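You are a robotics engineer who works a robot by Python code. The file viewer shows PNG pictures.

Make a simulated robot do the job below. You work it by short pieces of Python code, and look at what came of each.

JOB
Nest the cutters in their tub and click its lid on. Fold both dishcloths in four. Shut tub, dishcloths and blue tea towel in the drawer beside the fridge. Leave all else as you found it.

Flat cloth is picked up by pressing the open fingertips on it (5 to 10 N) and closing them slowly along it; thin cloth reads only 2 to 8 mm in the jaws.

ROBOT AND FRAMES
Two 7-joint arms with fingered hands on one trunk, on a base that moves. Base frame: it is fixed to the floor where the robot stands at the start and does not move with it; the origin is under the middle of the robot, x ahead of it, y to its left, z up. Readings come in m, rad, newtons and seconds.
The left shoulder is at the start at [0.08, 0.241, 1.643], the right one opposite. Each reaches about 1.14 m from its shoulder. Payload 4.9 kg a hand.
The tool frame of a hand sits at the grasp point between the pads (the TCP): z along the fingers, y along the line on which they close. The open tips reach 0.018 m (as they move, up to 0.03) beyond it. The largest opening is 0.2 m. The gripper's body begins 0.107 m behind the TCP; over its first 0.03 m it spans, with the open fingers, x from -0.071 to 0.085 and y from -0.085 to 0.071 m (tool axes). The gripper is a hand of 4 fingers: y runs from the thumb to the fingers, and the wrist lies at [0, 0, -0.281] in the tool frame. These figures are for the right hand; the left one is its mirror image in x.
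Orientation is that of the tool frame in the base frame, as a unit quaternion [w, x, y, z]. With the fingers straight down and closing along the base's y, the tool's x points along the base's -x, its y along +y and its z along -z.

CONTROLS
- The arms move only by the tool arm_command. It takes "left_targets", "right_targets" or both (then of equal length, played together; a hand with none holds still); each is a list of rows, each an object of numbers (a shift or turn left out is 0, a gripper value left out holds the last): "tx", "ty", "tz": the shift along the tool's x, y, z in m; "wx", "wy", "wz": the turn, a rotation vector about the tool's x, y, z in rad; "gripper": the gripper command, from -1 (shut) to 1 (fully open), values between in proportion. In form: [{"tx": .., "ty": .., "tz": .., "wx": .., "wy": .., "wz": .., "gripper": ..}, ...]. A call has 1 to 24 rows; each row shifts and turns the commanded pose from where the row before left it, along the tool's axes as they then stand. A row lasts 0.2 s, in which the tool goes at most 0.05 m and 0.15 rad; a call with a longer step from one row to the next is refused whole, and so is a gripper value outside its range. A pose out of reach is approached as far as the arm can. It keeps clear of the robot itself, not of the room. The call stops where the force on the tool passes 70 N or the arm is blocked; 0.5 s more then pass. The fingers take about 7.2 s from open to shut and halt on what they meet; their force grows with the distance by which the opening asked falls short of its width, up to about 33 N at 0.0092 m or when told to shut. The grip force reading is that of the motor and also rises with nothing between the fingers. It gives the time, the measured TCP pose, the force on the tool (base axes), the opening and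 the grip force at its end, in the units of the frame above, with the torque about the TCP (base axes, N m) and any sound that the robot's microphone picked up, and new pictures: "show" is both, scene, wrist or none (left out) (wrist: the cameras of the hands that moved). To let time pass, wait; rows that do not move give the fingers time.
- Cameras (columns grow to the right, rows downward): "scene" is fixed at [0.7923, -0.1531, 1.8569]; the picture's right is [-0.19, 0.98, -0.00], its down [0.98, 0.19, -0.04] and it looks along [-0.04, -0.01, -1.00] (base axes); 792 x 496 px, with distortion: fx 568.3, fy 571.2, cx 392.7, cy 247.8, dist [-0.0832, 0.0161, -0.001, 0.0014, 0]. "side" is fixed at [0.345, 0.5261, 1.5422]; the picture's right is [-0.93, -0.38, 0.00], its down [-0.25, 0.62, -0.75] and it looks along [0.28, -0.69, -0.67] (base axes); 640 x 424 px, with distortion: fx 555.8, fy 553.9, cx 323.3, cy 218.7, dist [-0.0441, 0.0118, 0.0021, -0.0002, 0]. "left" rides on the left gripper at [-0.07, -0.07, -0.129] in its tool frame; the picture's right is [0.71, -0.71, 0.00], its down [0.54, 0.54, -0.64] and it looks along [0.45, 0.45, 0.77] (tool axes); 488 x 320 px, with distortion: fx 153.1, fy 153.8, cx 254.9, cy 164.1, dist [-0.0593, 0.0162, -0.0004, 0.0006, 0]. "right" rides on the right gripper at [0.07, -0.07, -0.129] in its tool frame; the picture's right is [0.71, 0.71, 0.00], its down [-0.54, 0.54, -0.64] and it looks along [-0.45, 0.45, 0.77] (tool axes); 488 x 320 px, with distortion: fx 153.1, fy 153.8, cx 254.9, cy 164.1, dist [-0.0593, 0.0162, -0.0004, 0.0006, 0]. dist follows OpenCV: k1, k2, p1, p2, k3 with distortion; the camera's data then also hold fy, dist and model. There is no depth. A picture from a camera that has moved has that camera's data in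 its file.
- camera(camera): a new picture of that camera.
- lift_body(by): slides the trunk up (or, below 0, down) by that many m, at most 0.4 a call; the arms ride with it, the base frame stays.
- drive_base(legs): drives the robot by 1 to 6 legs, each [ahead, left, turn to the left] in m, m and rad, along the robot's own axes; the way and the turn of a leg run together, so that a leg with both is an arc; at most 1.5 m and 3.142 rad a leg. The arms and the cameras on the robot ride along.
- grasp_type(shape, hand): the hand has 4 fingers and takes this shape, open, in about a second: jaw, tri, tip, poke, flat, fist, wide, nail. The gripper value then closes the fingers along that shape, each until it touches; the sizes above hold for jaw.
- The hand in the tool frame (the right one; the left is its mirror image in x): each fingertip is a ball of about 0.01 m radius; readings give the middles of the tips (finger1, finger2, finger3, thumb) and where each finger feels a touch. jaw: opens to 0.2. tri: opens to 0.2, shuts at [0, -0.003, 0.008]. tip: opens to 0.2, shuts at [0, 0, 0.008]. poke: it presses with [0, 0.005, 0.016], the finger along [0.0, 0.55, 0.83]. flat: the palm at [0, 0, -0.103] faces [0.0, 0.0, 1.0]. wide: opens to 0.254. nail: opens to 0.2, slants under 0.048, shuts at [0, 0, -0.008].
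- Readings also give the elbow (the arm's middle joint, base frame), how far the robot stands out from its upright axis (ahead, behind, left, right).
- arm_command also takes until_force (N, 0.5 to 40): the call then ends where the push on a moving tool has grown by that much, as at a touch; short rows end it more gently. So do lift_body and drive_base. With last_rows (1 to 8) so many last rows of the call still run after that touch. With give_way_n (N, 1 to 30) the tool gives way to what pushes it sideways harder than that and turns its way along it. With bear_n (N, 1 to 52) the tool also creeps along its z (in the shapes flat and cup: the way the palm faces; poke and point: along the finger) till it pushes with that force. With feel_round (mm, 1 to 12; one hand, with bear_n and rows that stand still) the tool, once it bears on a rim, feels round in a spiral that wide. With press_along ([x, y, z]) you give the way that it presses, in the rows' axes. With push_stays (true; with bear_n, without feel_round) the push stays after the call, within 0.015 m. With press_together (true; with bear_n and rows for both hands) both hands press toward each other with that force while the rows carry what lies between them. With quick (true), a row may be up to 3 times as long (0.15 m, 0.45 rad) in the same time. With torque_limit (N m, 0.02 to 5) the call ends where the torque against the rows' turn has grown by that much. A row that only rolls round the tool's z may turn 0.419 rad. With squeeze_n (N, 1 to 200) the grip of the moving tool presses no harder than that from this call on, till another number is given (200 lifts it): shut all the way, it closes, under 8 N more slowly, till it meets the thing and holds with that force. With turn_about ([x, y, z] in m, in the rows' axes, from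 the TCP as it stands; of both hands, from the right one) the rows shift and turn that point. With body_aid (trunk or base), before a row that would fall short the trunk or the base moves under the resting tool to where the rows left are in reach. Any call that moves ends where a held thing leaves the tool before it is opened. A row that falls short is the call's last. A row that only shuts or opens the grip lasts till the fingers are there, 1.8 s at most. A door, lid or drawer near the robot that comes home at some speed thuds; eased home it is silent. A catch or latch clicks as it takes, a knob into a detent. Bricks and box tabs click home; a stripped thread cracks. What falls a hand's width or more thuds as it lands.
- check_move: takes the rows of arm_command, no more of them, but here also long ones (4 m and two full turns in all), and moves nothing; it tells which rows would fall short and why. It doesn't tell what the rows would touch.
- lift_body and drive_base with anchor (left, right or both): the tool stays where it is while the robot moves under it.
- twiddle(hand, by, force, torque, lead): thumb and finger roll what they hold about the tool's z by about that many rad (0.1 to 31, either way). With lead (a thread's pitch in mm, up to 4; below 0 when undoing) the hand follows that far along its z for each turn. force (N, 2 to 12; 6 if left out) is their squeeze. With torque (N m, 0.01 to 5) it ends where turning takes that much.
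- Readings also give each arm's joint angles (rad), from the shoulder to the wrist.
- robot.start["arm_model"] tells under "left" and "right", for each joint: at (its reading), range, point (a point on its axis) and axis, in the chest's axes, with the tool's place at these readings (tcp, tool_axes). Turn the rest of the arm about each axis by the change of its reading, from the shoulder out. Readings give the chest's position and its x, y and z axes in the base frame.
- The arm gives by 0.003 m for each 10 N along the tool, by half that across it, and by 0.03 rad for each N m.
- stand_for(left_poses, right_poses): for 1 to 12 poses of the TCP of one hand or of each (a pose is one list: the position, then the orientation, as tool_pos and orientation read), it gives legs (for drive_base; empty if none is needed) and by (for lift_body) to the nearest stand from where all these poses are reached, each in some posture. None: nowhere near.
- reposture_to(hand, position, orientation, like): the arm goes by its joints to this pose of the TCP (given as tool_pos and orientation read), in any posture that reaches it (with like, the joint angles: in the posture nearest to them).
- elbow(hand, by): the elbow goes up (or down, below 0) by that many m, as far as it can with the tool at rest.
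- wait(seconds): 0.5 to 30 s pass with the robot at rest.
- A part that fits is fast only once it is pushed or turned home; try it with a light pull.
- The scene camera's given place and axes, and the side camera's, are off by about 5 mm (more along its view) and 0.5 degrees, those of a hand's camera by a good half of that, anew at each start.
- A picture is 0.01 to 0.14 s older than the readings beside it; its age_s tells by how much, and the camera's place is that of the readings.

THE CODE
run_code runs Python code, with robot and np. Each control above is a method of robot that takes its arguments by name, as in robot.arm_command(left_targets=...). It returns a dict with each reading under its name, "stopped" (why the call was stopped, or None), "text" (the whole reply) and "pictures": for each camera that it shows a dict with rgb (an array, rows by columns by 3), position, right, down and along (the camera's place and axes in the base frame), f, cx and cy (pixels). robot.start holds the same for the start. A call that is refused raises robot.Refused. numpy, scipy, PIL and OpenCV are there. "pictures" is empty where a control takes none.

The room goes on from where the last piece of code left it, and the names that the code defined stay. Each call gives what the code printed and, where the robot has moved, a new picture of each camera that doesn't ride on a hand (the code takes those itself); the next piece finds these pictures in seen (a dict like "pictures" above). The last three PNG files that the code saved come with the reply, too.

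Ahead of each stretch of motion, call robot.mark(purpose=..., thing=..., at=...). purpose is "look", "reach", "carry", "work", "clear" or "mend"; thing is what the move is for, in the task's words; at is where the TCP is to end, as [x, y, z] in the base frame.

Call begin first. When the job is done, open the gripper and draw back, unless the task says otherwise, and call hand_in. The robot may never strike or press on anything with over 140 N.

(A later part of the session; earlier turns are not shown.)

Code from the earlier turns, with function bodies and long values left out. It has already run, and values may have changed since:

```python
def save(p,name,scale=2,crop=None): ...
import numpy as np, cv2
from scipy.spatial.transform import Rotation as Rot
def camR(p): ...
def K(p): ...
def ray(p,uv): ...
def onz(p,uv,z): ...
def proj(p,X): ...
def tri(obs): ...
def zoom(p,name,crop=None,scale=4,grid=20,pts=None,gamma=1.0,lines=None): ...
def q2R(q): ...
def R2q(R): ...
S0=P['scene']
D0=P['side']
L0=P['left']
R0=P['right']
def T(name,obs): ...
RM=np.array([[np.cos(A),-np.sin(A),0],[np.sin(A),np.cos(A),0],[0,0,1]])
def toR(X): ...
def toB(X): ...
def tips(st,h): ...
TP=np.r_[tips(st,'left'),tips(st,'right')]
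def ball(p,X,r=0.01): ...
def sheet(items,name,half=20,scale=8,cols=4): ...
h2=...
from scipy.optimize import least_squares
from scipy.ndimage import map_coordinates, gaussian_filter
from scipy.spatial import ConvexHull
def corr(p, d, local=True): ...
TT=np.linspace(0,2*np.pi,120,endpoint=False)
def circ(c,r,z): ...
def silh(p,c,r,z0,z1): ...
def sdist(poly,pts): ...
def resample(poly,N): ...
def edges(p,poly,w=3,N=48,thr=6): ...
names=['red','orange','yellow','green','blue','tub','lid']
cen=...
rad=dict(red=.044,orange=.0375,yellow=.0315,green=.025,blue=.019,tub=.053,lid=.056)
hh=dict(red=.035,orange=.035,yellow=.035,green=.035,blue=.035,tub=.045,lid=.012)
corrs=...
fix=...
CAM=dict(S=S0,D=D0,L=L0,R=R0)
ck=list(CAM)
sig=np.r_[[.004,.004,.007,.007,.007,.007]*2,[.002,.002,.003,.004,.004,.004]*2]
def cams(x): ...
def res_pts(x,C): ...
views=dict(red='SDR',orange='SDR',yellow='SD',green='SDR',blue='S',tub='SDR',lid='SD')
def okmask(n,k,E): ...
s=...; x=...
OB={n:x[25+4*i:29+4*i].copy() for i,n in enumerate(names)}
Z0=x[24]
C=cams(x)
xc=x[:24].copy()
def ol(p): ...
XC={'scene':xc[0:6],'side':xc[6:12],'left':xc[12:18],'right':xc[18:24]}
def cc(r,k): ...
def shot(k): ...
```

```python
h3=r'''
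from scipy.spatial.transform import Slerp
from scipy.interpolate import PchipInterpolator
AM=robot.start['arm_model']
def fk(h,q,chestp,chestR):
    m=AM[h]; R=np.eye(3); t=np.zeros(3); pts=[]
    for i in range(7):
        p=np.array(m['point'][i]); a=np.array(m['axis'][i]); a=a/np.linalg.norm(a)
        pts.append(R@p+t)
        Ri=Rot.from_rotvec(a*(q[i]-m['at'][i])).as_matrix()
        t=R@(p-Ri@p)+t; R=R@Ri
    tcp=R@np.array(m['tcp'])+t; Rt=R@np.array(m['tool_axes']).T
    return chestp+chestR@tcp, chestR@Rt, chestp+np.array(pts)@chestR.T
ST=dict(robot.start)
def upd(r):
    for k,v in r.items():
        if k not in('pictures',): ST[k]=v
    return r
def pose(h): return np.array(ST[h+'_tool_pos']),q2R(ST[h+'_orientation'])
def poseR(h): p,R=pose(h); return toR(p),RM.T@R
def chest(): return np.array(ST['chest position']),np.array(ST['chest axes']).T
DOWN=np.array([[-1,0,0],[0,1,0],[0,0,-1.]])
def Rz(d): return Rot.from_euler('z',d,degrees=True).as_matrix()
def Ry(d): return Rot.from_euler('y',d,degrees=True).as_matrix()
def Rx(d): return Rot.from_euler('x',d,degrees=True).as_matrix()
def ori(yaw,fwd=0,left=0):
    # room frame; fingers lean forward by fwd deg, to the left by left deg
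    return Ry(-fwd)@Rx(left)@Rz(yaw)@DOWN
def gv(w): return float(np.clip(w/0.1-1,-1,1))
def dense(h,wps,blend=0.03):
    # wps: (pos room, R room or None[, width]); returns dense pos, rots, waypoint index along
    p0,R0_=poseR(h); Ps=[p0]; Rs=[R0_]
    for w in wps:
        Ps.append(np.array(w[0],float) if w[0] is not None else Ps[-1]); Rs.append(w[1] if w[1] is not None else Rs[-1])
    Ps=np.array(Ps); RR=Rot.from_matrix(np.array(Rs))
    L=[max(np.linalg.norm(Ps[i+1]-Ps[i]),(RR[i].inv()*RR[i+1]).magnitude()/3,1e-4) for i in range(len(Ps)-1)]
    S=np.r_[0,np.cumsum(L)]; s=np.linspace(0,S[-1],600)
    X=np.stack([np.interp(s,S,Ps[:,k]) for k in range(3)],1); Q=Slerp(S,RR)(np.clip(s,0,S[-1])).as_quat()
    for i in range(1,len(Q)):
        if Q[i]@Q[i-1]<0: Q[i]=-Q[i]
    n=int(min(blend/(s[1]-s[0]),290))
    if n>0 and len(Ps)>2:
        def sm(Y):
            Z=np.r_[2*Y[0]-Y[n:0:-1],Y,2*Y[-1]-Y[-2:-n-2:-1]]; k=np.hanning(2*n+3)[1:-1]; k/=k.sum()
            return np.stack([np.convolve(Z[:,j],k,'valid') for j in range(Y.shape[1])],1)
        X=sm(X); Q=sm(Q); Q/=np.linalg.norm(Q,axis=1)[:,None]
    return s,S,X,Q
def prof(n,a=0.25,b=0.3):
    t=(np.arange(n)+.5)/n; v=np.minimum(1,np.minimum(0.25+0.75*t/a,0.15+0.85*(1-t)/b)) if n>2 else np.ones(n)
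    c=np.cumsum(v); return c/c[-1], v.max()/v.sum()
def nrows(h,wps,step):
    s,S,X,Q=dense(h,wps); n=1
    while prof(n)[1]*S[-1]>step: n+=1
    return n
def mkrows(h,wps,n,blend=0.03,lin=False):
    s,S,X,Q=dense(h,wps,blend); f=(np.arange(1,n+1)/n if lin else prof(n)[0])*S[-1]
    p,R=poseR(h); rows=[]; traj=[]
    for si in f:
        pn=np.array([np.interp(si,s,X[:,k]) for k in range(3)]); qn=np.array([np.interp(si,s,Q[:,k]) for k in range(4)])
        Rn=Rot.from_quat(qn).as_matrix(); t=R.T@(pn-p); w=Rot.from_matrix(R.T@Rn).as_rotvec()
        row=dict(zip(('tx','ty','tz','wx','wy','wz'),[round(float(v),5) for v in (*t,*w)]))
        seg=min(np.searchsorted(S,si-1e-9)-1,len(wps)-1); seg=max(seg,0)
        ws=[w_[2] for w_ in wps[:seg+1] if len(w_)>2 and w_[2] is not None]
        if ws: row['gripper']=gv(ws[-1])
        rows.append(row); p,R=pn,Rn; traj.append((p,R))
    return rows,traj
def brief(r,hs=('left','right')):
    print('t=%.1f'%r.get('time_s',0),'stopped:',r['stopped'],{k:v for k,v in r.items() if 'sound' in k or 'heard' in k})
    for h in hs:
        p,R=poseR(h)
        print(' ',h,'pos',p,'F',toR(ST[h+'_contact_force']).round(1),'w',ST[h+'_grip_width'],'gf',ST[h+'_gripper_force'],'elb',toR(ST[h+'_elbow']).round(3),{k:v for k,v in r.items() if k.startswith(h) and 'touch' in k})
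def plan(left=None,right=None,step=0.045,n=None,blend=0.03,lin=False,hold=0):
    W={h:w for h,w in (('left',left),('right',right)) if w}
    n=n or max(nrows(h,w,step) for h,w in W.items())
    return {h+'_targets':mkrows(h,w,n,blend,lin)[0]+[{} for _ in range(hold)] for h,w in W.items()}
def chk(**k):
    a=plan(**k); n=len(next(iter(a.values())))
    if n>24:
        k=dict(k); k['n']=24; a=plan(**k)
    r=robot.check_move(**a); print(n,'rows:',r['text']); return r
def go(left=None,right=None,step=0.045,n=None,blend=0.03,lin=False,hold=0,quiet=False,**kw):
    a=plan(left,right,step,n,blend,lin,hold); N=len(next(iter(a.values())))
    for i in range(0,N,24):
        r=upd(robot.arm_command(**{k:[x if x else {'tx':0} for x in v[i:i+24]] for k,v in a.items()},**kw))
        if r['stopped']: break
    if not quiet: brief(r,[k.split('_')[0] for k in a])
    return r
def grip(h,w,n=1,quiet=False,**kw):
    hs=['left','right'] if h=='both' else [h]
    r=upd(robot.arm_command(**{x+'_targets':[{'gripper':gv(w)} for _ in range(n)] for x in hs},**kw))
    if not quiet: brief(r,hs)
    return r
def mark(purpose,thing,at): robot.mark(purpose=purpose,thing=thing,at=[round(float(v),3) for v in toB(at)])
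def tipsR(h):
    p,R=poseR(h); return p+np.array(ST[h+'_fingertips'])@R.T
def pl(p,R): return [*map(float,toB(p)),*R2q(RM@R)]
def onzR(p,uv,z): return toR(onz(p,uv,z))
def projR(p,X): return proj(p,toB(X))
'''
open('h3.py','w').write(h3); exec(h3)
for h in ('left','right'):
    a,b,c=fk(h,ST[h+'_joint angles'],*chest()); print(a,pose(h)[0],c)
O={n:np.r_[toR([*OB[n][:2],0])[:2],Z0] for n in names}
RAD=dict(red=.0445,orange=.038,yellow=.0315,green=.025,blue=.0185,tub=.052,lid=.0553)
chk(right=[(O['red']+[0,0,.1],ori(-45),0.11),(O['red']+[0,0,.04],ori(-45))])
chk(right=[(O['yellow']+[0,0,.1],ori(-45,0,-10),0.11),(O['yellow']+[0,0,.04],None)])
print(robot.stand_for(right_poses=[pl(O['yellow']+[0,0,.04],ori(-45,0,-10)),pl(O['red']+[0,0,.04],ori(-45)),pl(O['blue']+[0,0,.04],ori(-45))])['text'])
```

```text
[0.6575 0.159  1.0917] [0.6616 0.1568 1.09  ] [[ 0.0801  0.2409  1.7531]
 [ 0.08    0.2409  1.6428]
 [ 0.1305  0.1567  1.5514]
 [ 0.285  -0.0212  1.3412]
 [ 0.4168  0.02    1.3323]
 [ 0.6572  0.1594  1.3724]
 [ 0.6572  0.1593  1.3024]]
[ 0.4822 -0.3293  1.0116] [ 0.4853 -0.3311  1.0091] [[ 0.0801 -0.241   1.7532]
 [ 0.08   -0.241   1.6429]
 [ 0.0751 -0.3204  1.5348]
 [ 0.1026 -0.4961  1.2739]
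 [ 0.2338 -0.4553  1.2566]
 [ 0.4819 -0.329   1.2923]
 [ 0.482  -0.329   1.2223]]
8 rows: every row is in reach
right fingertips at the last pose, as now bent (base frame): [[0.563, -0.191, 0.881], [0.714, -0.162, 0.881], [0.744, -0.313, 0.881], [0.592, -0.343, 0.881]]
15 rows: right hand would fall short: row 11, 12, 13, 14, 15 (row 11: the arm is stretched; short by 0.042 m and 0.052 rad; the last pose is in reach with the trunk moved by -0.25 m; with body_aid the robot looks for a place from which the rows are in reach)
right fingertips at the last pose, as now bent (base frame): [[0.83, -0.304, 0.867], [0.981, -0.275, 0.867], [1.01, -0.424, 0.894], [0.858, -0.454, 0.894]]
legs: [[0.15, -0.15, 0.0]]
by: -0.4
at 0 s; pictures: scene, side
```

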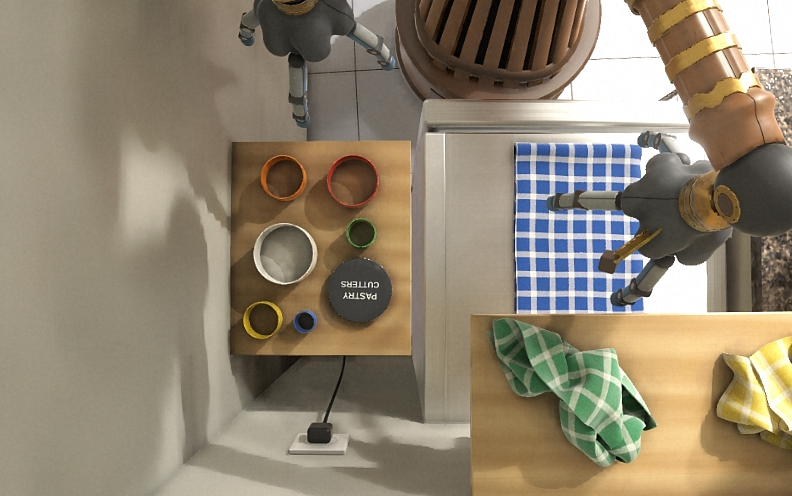

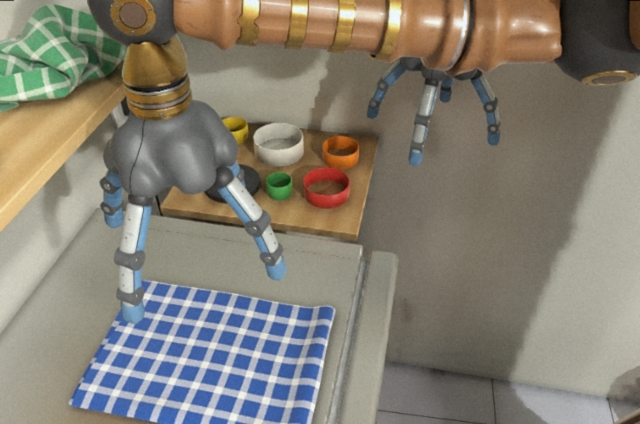

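```python
print('white thing',onzR(C['L'],(220,228),.92),onzR(C['L'],(175,203),.92),onzR(C['R'],(432,268),.93),onzR(C['R'],(478,278),.91),onzR(C['R'],(422,276),.91))
def ik(h,p,R,q0,cp=None,cR=None,w=0.02):
    if cp is None: cp,cR=chest()
    lim=np.array(AM[h]['range']); q0=np.clip(q0,lim[:,0]+.02,lim[:,1]-.02)
    def f(q):
        a,b,_=fk(h,q,cp,cR); return np.r_[(a-toB(p))*10,Rot.from_matrix(b.T@RM@R).as_rotvec()*3,w*(q-q0)]
    s=least_squares(f,q0,bounds=(lim[:,0],lim[:,1])); return s.x,np.linalg.norm(s.fun[:6]),toR(fk(h,s.x,cp,cR)[2][3])
def sim(h,wps,cp=None,cR=None,n=12):
    q=np.array(ST[h+'_joint angles'])
    for p,R in mkrows(h,wps,n)[1]:
        q,e,el=ik(h,p,R,q,cp,cR); print(p.round(2),q.round(2),round(e,3),el.round(2))
WL=[((0.42,0.2,1.09),ori(-60)),((0.225,0.506,1.08),ori(-146),0.12)]
sim('left',WL); chk(left=WL)
WL2=[((0.42,0.2,1.09),ori(40)),((0.225,0.506,1.08),ori(100),0.12)]
sim('left',WL2); chk(left=WL2)
```

```text
white thing [0.5239 0.5088 0.92  ] [0.7199 0.442  0.92  ] [0.5318 0.6464 0.93  ] [0.4741 1.1335 0.91  ] [0.6391 0.8835 0.91  ]
[0.65 0.05 1.09] [-1.08  0.77  1.48  1.74 -0.79 -1.75  0.94] 0.0 [ 0.26 -0.07  1.33]
[0.61 0.08 1.09] [-1.19  0.68  1.55  1.88 -0.71 -1.83  0.76] 0.0 [ 0.22 -0.05  1.3 ]
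[0.54 0.12 1.09] [-1.37  0.58  1.71  2.07 -0.61 -1.91  0.53] 0.0 [ 0.17 -0.02  1.26]
[0.47 0.17 1.09] [-1.61  0.55  2.01  2.25 -0.54 -1.94  0.21] 0.0 [ 0.11 -0.    1.25]
[0.41 0.22 1.09] [-1.76  0.57  2.28  2.39 -0.46 -1.95 -0.15] 0.0 [0.07 0.01 1.25]
[0.38 0.27 1.09] [-1.82  0.54  2.48  2.44 -0.35 -1.98 -0.5 ] 0.0 [0.06 0.03 1.24]
[0.34 0.32 1.09] [-1.67  0.55  2.57  2.46 -0.32 -1.97 -0.97] 0.0 [0.09 0.02 1.24]
[0.31 0.37 1.08] [-1.4   0.56  2.57  2.46 -0.32 -1.96 -1.5 ] 0.0 [0.14 0.01 1.25]
[0.28 0.43 1.08] [-1.2   0.5   2.57  2.43 -0.29 -1.98 -1.94] 0.0 [0.18 0.04 1.23]
[0.25 0.47 1.08] [-1.05  0.44  2.54  2.39 -0.27 -2.01 -2.24] 0.0 [0.2  0.08 1.22]
[0.23 0.49 1.08] [-0.84  0.43  2.44  2.36 -0.3  -2.01 -2.49] 0.001 [0.23 0.1  1.22]
[0.22 0.51 1.08] [-0.73  0.42  2.39  2.34 -0.31 -2.01 -2.62] 0.0 [0.24 0.12 1.22]
24 rows: every row is in reach
left fingertips at the last pose, as now bent (base frame): [[0.046, 0.462, 1.071], [0.201, 0.462, 1.071], [0.201, 0.618, 1.071], [0.046, 0.618, 1.071]]
[0.66 0.04 1.09] [-1.07  0.81  1.5   1.72 -0.82 -1.72  1.09] 0.0 [ 0.26 -0.08  1.34]
[0.62 0.07 1.09] [-1.16  0.8   1.6   1.85 -0.81 -1.74  1.14] 0.0 [ 0.23 -0.08  1.33]
[0.57 0.1  1.09] [-1.26  0.8   1.75  2.01 -0.8  -1.75  1.21] 0.0 [ 0.2  -0.09  1.33]
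[0.51 0.14 1.09] [-1.35  0.84  1.93  2.17 -0.78 -1.73  1.27] 0.0 [ 0.17 -0.1   1.33]
[0.45 0.18 1.09] [-1.39  0.89  2.1   2.31 -0.74 -1.71  1.32] 0.0 [ 0.16 -0.11  1.34]
[0.4  0.23 1.09] [-1.34  0.9   2.24  2.41 -0.67 -1.71  1.34] 0.0 [ 0.17 -0.11  1.35]
[0.36 0.29 1.09] [-1.22  0.86  2.33  2.45 -0.59 -1.75  1.35] 0.0 [ 0.21 -0.09  1.33]
[0.32 0.35 1.08] [-1.06  0.78  2.38  2.46 -0.52 -1.81  1.37] 0.0 [ 0.24 -0.05  1.3 ]
[0.28 0.41 1.08] [-0.89  0.67  2.39  2.44 -0.46 -1.88  1.42] 0.0 [0.27 0.01 1.27]
[0.25 0.46 1.08] [-0.76  0.58  2.37  2.4  -0.42 -1.93  1.49] 0.0 [0.28 0.06 1.25]
[0.24 0.49 1.08] [-0.67  0.51  2.34  2.36 -0.39 -1.97  1.56] 0.0 [0.27 0.1  1.24]
[0.22 0.51 1.08] [-0.62  0.47  2.32  2.34 -0.37 -1.98  1.6 ] 0.0 [0.27 0.11 1.23]
20 rows: every row is in reach
left fingertips at the last pose, as now bent (base frame): [[0.084, 0.643, 1.071], [0.021, 0.501, 1.071], [0.163, 0.437, 1.072], [0.226, 0.579, 1.072]]
at 0 s; pictures: scene, side
```

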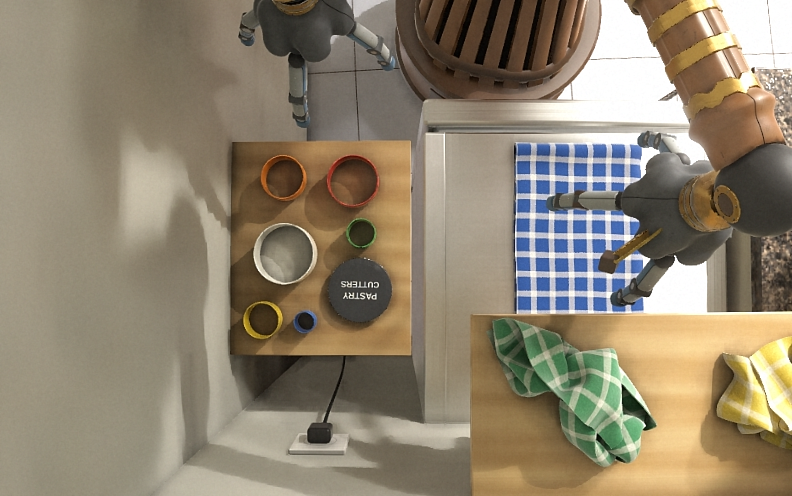

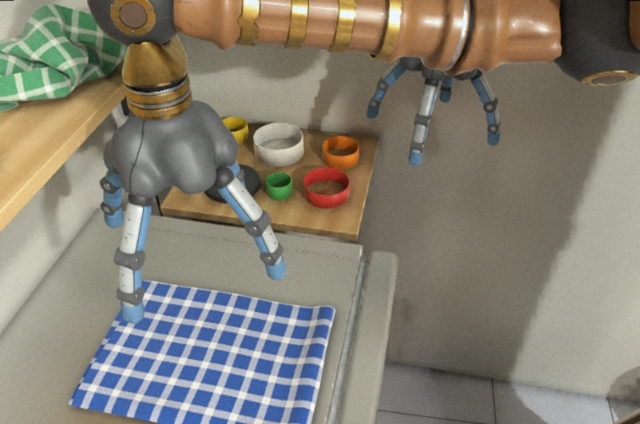

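```python
def postures(h,p,R,N=60,cp=None,cR=None,seed=0):
    rng=np.random.default_rng(seed); lim=np.array(AM[h]['range']); out=[]
    for i in range(N):
        q,e,el=ik(h,p,R,rng.uniform(lim[:,0],lim[:,1])*0.8,cp,cR,w=0.003)
        if e<0.01: out.append((np.min(np.minimum(q-lim[:,0],lim[:,1]-q)),q,el))
    return sorted(out,key=lambda o:-o[0])
pT=np.array([0.243,0.544,1.02]); RT=Rz(-11)@ori(-135,10)
for m,q,el in postures('left',pT,RT,50)[:16]: print(round(m,2),q.round(2),el.round(2))
```

```text
0.42 [-0.01 -0.72  0.97  2.14 -2.44  1.54  1.6 ] [-0.14  0.31  1.29]
0.42 [ 0.05 -0.67  0.97  2.14  0.67 -1.58 -1.6 ] [-0.13  0.29  1.28]
0.42 [-0.01 -0.72  0.97  2.14  0.7  -1.54 -1.55] [-0.14  0.31  1.29]
0.38 [ 0.07 -0.65  0.97  2.14 -2.48  1.6   1.53] [-0.12  0.29  1.27]
0.36 [-0.08 -0.79  0.97  2.14  0.74 -1.48 -1.47] [-0.16  0.34  1.31]
0.35 [ 0.18  0.94  2.2   2.14  2.52  1.64 -0.22] [0.47 0.25 1.36]
0.3 [-0.14 -0.85  0.96  2.14  0.77 -1.42 -1.42] [-0.17  0.36  1.33]
0.29 [ 0.38  1.16  2.27  2.14 -0.76 -1.45  2.7 ] [0.51 0.33 1.44]
0.26 [ 0.43  1.22  2.3   2.14 -0.79 -1.39  2.64] [0.52 0.35 1.46]
0.21 [ 0.52  1.31  2.35  2.14  2.32  1.3  -0.59] [0.52 0.39 1.5 ]
0.21 [ 0.53 -0.37  0.78  2.14  0.44 -1.8  -1.94] [-0.01  0.2   1.22]
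0.2 [-0.23 -0.95  0.94  2.14 -2.33  1.33  1.82] [-0.18  0.39  1.36]
0.19 [ 0.56  1.35  2.38  2.14  2.3   1.25 -0.64] [0.51 0.4  1.52]
0.17 [ 0.6   1.38  2.4   2.14 -0.85 -1.22  2.47] [0.51 0.42 1.53]
0.16 [ 0.26  1.03  2.22  2.14 -0.68 -1.57  2.84] [0.49 0.28 1.39]
0.15 [ 0.63  1.41  2.42  2.14 -0.86 -1.18  2.44] [0.51 0.43 1.54]
at 0 s; pictures: none, as the robot has not moved
```

```python
qT,e,el=ik('left',pT,RT,np.array([-0.01,-0.72,0.97,2.14,0.7,-1.54,-1.55]))
q0=np.array(ST['left_joint angles'])
for t in np.linspace(0,1,11):
    a,b,c=fk('left',q0+t*(qT-q0),*chest()); print(toR(a).round(3),(RM.T@b[:,2]).round(2),toR(c[3]).round(2),toR(c[5]).round(2))
WR=[(O['red']+[0,0,.1],ori(-45),0.11),(O['red']+[0,0,.04],ori(-45))]
```

```text
[0.676 0.031 1.092] [ 0. -0. -1.] [ 0.28 -0.07  1.34] [0.68 0.03 1.37]
[0.692 0.133 1.069] [ 0.08  0.03 -1.  ] [ 0.28 -0.01  1.3 ] [0.67 0.12 1.35]
[0.692 0.231 1.053] [ 0.14  0.07 -0.99] [0.28 0.05 1.26] [0.65 0.21 1.33]
[0.674 0.322 1.042] [ 0.19  0.1  -0.98] [0.26 0.11 1.23] [0.62 0.29 1.32]
[0.642 0.402 1.035] [ 0.22  0.13 -0.97] [0.22 0.17 1.21] [0.58 0.36 1.31]
[0.596 0.468 1.03 ] [ 0.24  0.15 -0.96] [0.18 0.23 1.2 ] [0.53 0.42 1.3 ]
[0.539 0.518 1.025] [ 0.25  0.15 -0.96] [0.12 0.27 1.2 ] [0.47 0.47 1.29]
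[0.472 0.551 1.021] [ 0.24  0.14 -0.96] [0.06 0.3  1.21] [0.4  0.51 1.29]
[0.399 0.567 1.018] [ 0.22  0.1  -0.97] [-0.01  0.32  1.22] [0.34 0.54 1.29]
[0.321 0.565 1.017] [ 0.2   0.05 -0.98] [-0.08  0.32  1.25] [0.27 0.55 1.29]
[0.243 0.544 1.02 ] [ 0.17 -0.03 -0.98] [-0.14  0.31  1.29] [0.2  0.55 1.3 ]
at 0 s; pictures: none, as the robot has not moved
```

```python
WL=[((0.40,0.22,1.09),ori(-65),0.12),(pT,RT)]
chk(left=WL)
mark('reach','drawer beside the fridge',pT)
r=go(left=WL,n=24,blend=0.1,show='wrist')
print(r['text'])
zoom(cc(r,'left'),'a.png',None,3,grid=40)
```

```text
24 rows: every row is in reach
left fingertips at the last pose, as now bent (base frame): [[0.059, 0.503, 0.998], [0.212, 0.503, 1.025], [0.212, 0.659, 1.025], [0.059, 0.659, 0.998]]
t=5.2 stopped: None {}
  left pos [0.243  0.5451 1.0194] F [ 0.3 -1.7  0.3] w 0.1201 gf 0.2 elb [0.229 0.151 1.212] {}
time_s: 5.2
left_tool_pos: [0.1351, 0.5813, 1.0194]
left_orientation: [0.035, 0.92, 0.382, 0.082]
left_contact_force: [0.6, -1.6, 0.3]
left_ft_torque: [0.4, -0.01, 0.07]
left_grip_width: 0.1201
left_gripper_force: 0.2
left_shape: jaw
left_fingertips: [[-0.071, 0.0003, 0.0079], [0.0004, 0.0708, 0.0079], [0.0697, 0.0003, 0.0085], [-0.0002, -0.0699, 0.0079]]
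left_joint angles: [-0.621, 0.346, 2.396, 2.14, -0.061, -1.925, -2.602]
left_elbow: [0.196, 0.192, 1.212]
right_tool_pos: [0.4851, -0.3305, 1.0095]
right_orientation: [-0.002, 0.001, 1.0, 0.0]
right_contact_force: [-1.4, -2.0, 0.2]
right_ft_torque: [0.44, -0.33, -0.04]
right_grip_width: 0.1999
right_gripper_force: 0.1
right_shape: jaw
right_fingertips: [[0.1098, 0.0004, 0.0082], [0.0003, 0.1088, 0.0084], [-0.1087, -0.0002, 0.0078], [0.0003, -0.1097, 0.0091]]
right_joint angles: [-1.513, -0.635, 1.208, 1.977, 0.595, -1.696, -1.101]
right_elbow: [0.104, -0.496, 1.274]
left joints allow a turn about the tool's z of: [0.524, -6.283]
trunk travel left (down, up): [-0.661, 0.179]
robot x, y, heading: [0.0049, -0.0008, -0.002]
stands out: [0.61, 0.3, 0.67, 0.59]
chest position: [0.003, -0.0004, 1.6425]
chest axes: [[1.0, 0.0, -0.0018], [0.0, 1.0, 0.0002], [0.0018, -0.0002, 1.0]]
at 5 s; pictures: scene, side, a.png
```

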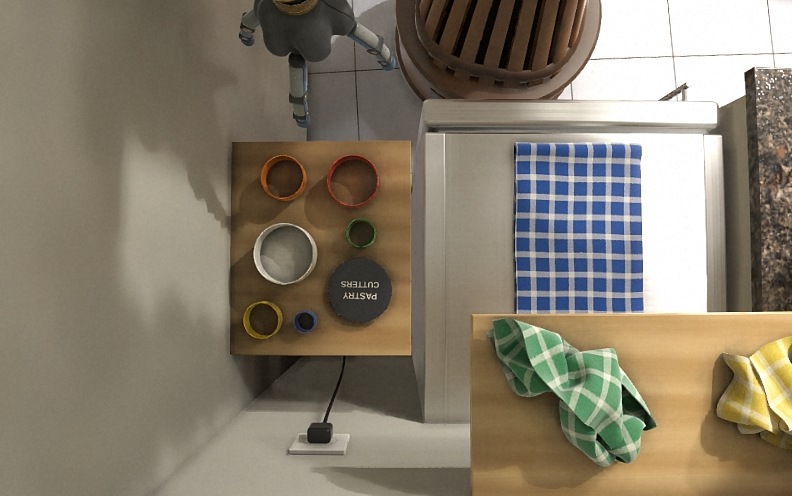

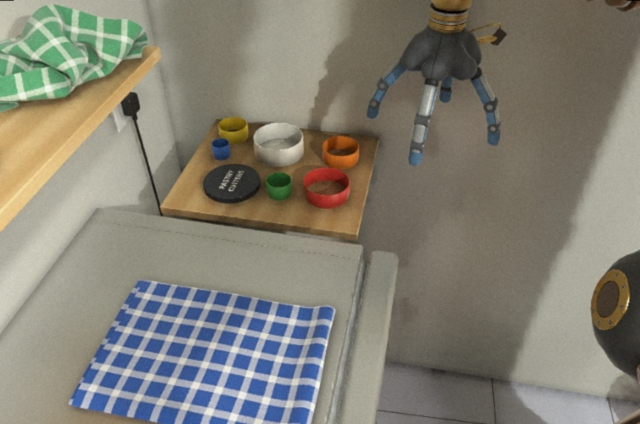

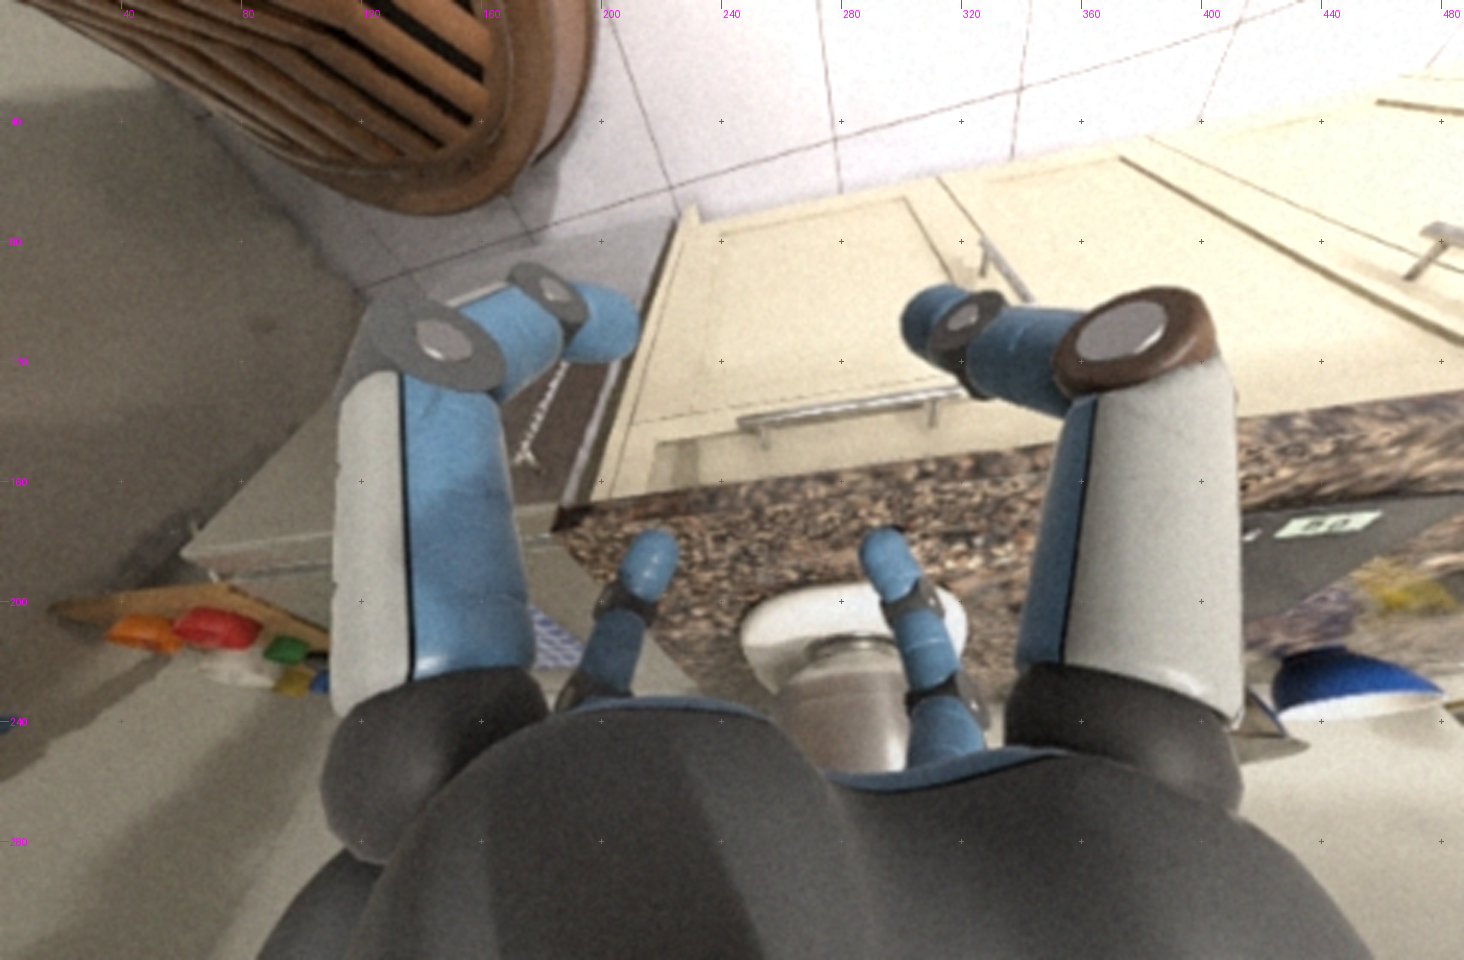

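```python
L1=cc(r,'left'); S1=cc(seen,'scene'); D1=cc(seen,'side')
mark('reach','cutters',(0.58,-0.29,0.93))
r=upd(robot.drive_base(legs=[[0.091,0.0506,0.193]])); brief(r); print(r['robot x, y, heading'])
r=upd(robot.lift_body(by=-0.08)); brief(r)
L2=shot('left'); R2=shot('right'); S2=shot('scene'); D2=shot('side')
zoom(L2,'a.png',None,3,grid=40)
zoom(R2,'b.png',(130,90,340,260),6,gamma=0.7,lines=ol(R2))
TP2=toB(tipsR('right'))
sheet([(p,proj(p,X),[ball(p,X)]) for p in (S2,D2) for X in TP2],'c.png')
```

```text
t=7.0 stopped: None {}
  left pos [0.2267 0.627  1.0183] F [1.6 0.2 0.1] w 0.1201 gf 0.1 elb [0.289 0.237 1.212] {}
  right pos [ 0.5827 -0.2816  1.0089] F [-1.  -0.3 -0.5] w 0.1999 gf 0.0 elb [ 0.201 -0.451  1.274] {}
[0.0856, 0.0597, 0.199]
t=8.5 stopped: None {}
  left pos [0.2249 0.6251 0.9403] F [ 0.5 -2.3  0.1] w 0.1201 gf 0.1 elb [0.289 0.236 1.132] {}
  right pos [ 0.5802 -0.2837  0.9296] F [-0.4 -0.2 -0.1] w 0.1999 gf 0.2 elb [ 0.201 -0.452  1.194] {}
at 9 s; pictures: scene, side, a.png, b.png, c.png
```

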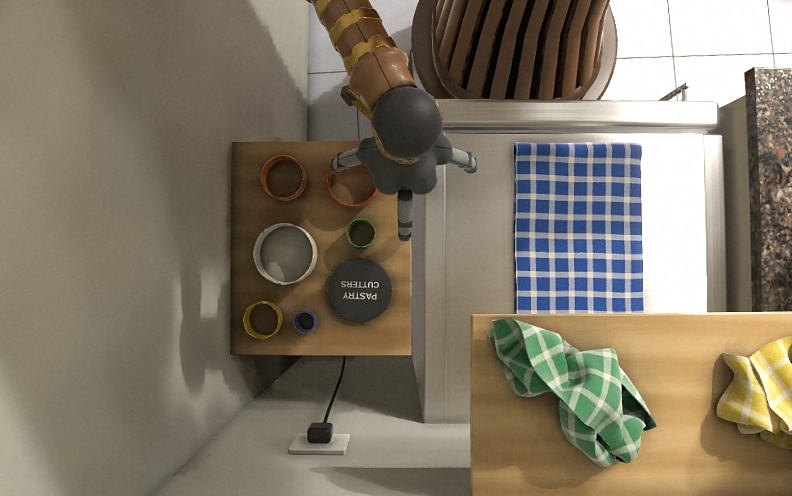

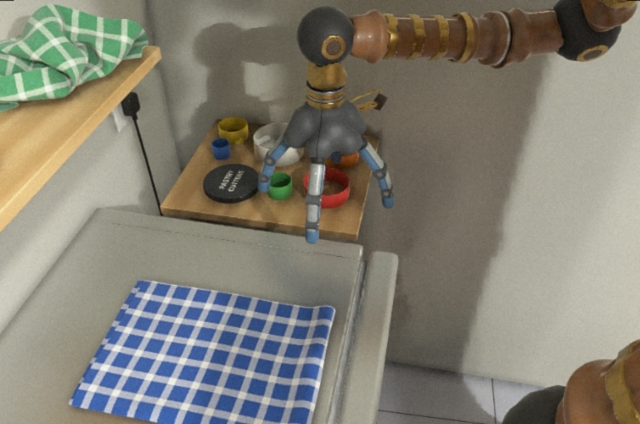

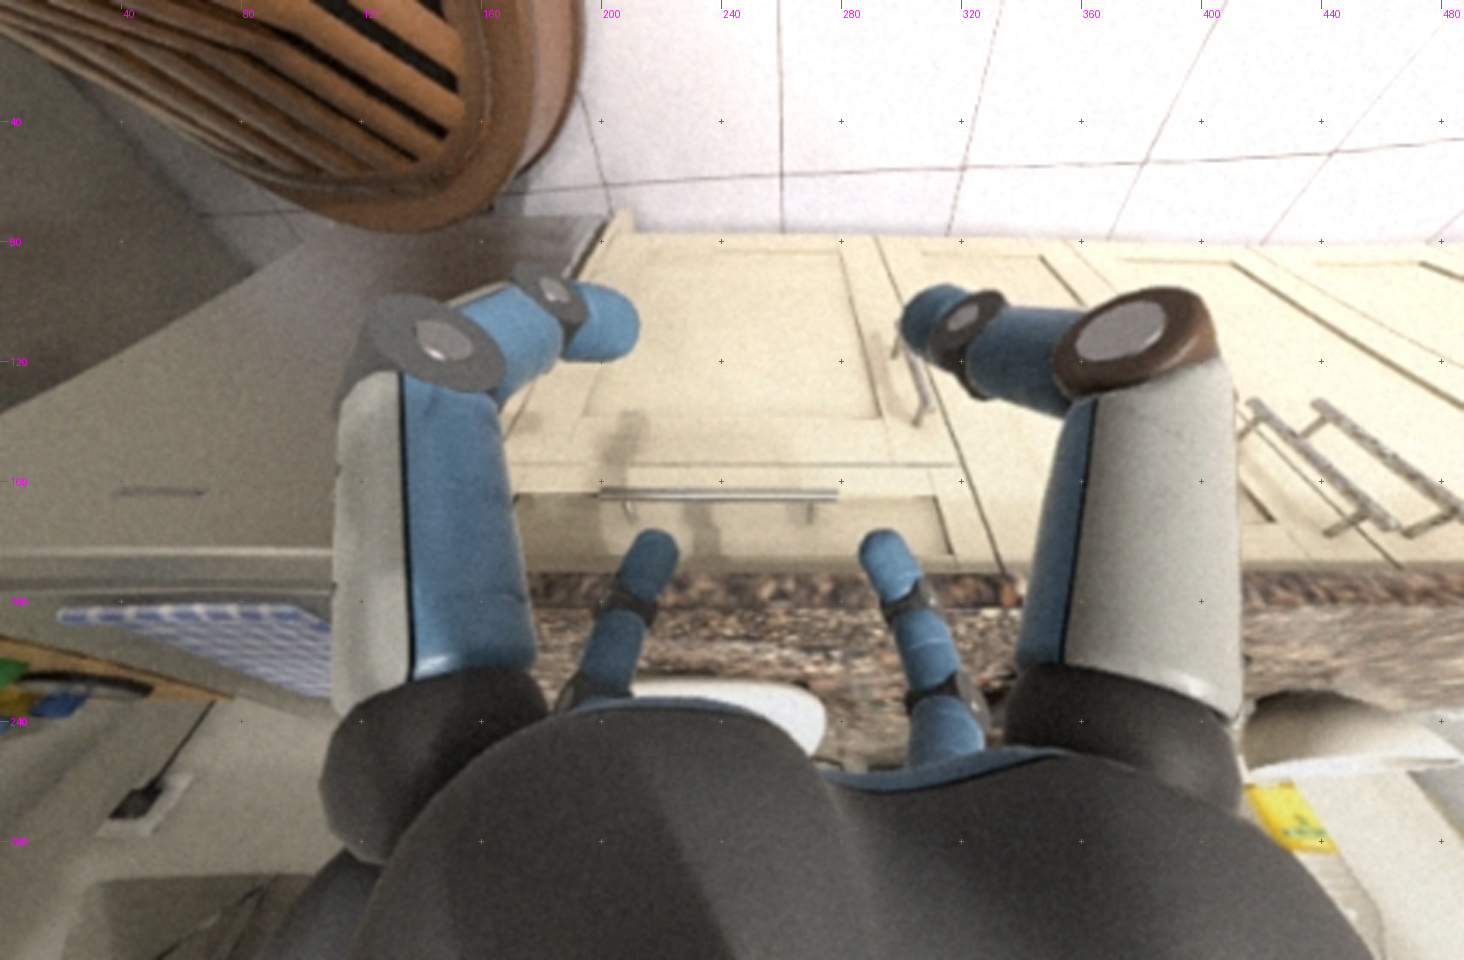

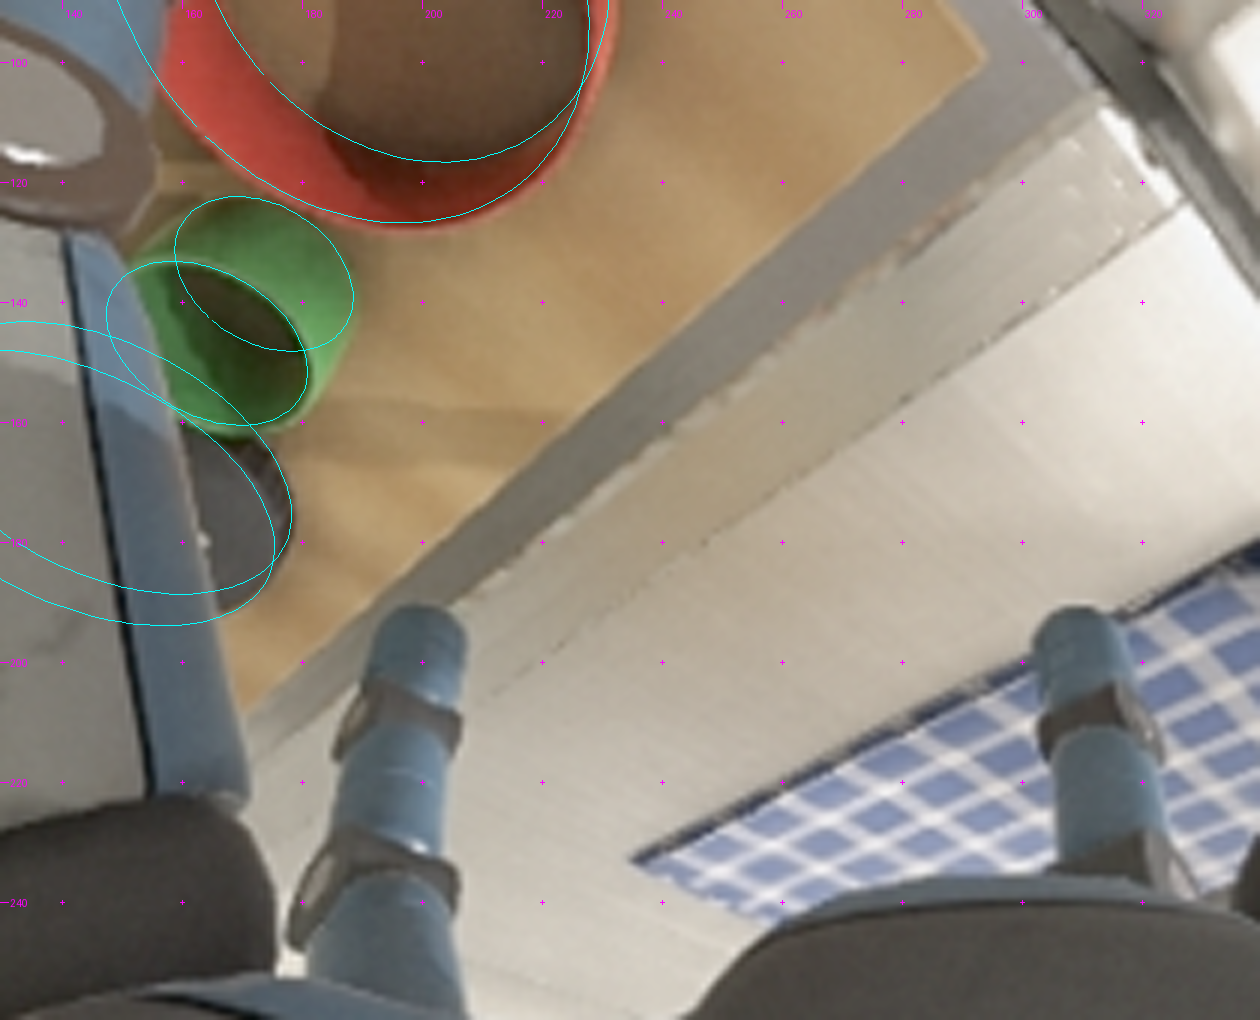

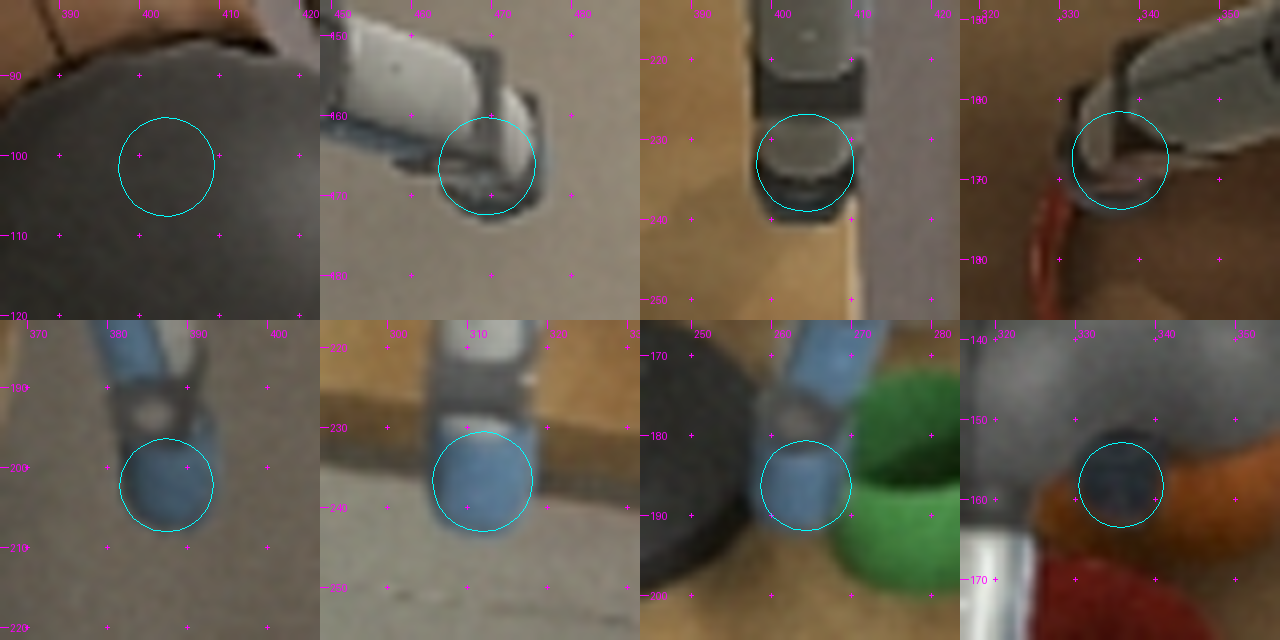

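```python
RC=ori(-45)
mark('reach','red cutter',O['red']+[0,0,.033])
r=go(right=[(O['red']+[0,0,.062],RC,0.105)],n=16,show='wrist')
print(r['right_fingertips'],r['right_joint angles'])
R3=cc(r,'right')
def ol2(p,ns=names,H=0.031):
    out=[]
    for n in ns:
        c=toB(O[n]); h={'tub':.041,'lid':.013}.get(n,H)
        out+=[proj(p,circ(c,RAD[n],Z0)),proj(p,circ(c,RAD[n],Z0+h))]
    return out
zoom(R3,'a.png',(130,40,380,250),5,gamma=0.8,lines=ol2(R3))
```

```text
t=12.8 stopped: None {}
  right pos [ 0.5946 -0.3718  0.9094] F [-0.8 -0.3  0.1] w 0.1047 gf 0.1 elb [ 0.179 -0.399  1.162] {}
[[0.0618, 0.0001, 0.0075], [-0.0004, 0.0618, 0.0078], [-0.0619, 0.0008, 0.0078], [-0.0009, -0.0611, 0.008]] [-1.384, -0.476, 1.384, 1.847, 0.475, -1.73, -0.674]
at 13 s; pictures: scene, side, a.png
```

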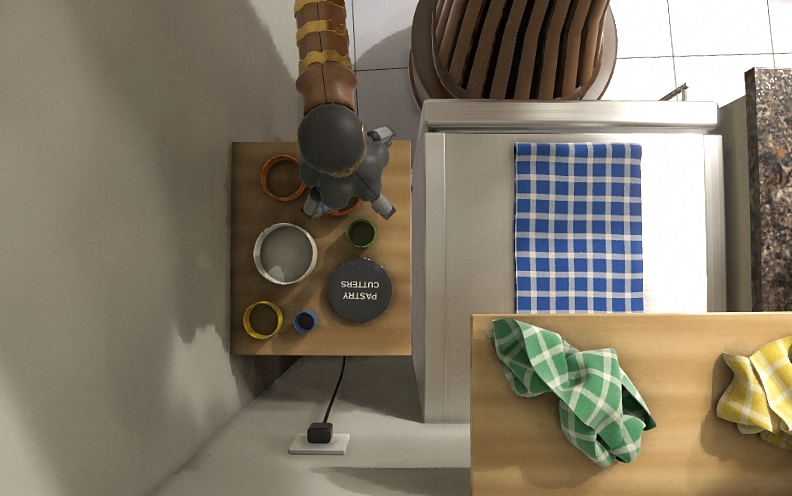

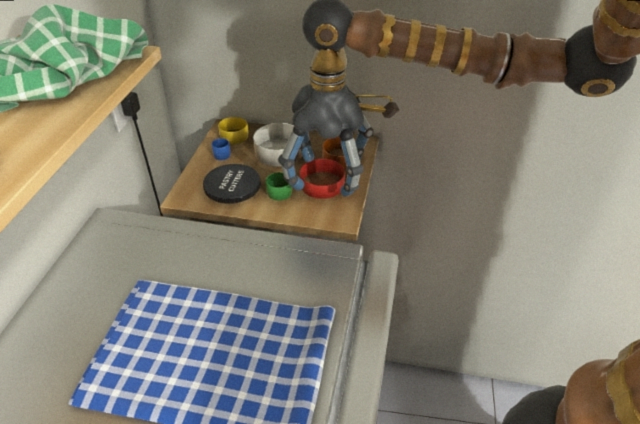

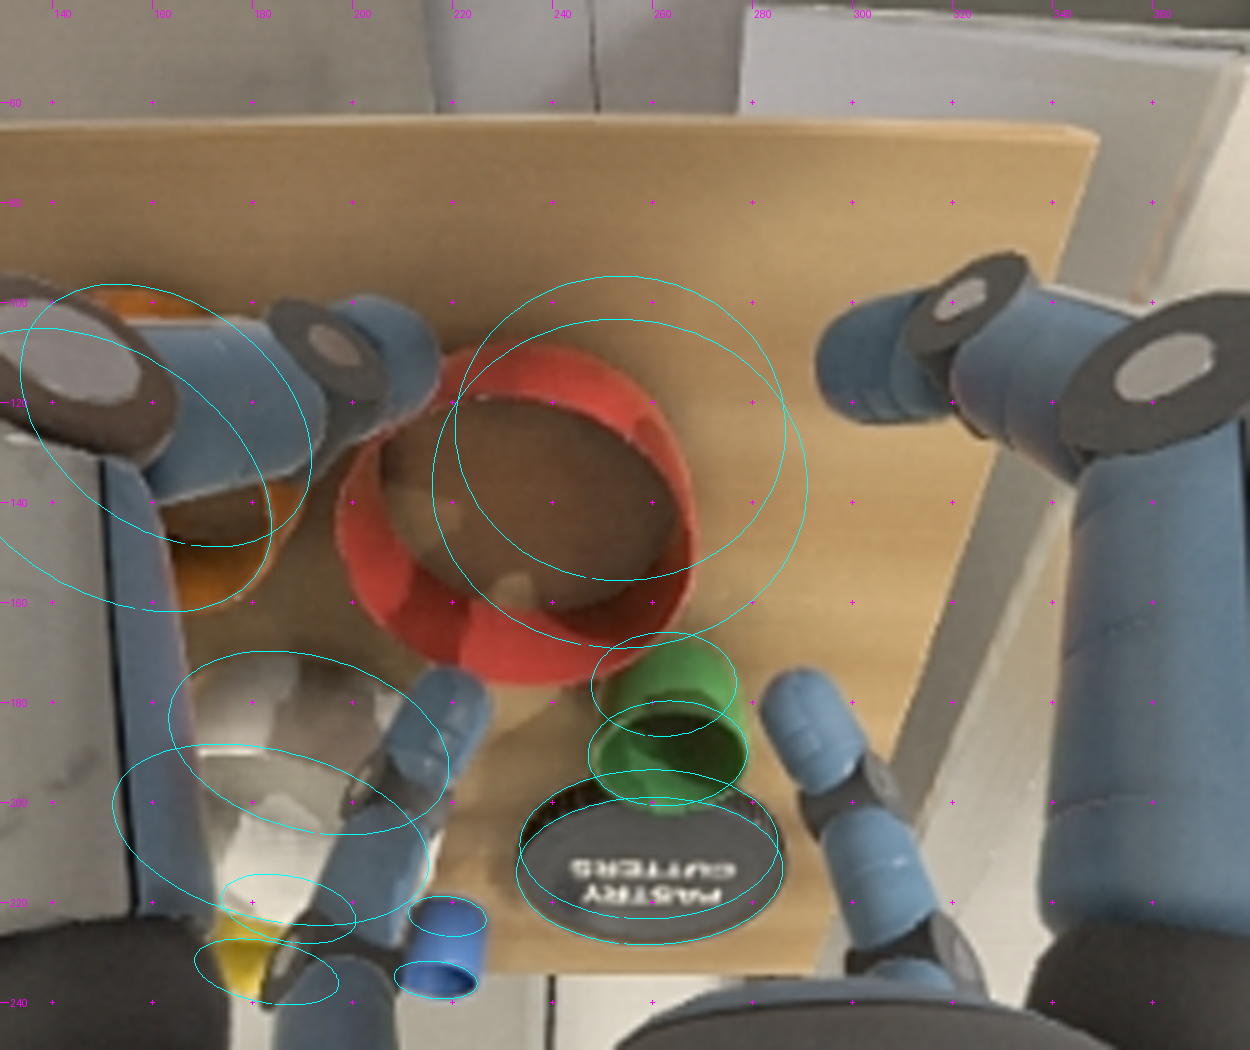

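```python
S3=shot('scene'); D3=shot('side'); R3=shot('right')
zoom(D3,'a.png',(190,100,390,230),6,lines=ol2(D3))
zoom(S3,'b.png',(215,125,445,370),5,lines=ol2(S3))
print(r['text'])
print(tipsR('right'))
for uv in [(233,176.5),(197,143),(269,145)]: print(onzR(R3,uv,.879))
```

```text
time_s: 12.8
left_tool_pos: [0.1021, 0.6567, 0.9394]
left_orientation: [0.026, 0.878, 0.471, 0.085]
left_contact_force: [1.2, -0.9, -0.5]
left_ft_torque: [0.36, 0.22, 0.21]
left_grip_width: 0.1201
left_gripper_force: 0.1
left_shape: jaw
left_fingertips: [[-0.071, 0.0003, 0.0079], [0.0004, 0.0708, 0.0079], [0.0697, 0.0003, 0.0085], [-0.0002, -0.0699, 0.0079]]
left_joint angles: [-0.623, 0.347, 2.398, 2.14, -0.061, -1.922, -2.602]
left_elbow: [0.239, 0.287, 1.132]
right_tool_pos: [0.6544, -0.2522, 0.9094]
right_orientation: [0.0, 0.292, 0.956, 0.0]
right_contact_force: [-0.7, -0.4, 0.1]
right_ft_torque: [0.05, -0.17, -0.12]
right_grip_width: 0.1047
right_gripper_force: 0.1
right_shape: jaw
right_fingertips: [[0.0618, 0.0001, 0.0075], [-0.0004, 0.0618, 0.0078], [-0.0619, 0.0008, 0.0078], [-0.0009, -0.0611, 0.008]]
right_joint angles: [-1.384, -0.476, 1.384, 1.847, 0.475, -1.73, -0.674]
right_elbow: [0.252, -0.358, 1.162]
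right joints allow a turn about the tool's z of: [4.189, -2.793]
trunk travel left (down, up): [-0.58, 0.26]
robot x, y, heading: [0.0851, 0.0593, 0.199]
stands out: [0.58, 0.3, 0.66, 0.52]
chest position: [0.0863, 0.0606, 1.5628]
chest axes: [[0.9805, 0.1964, -0.0019], [-0.1964, 0.9805, 0.0004], [0.0019, 0.0, 1.0]]
[[ 0.5509 -0.3281  0.9019]
 [ 0.6385 -0.3284  0.9016]
 [ 0.639  -0.415   0.9016]
 [ 0.5521 -0.4158  0.9014]]
[ 0.6526 -0.4023  0.879 ]
[ 0.5966 -0.4413  0.879 ]
[ 0.5993 -0.3539  0.879 ]
at 13 s; pictures: a.png, b.png
```

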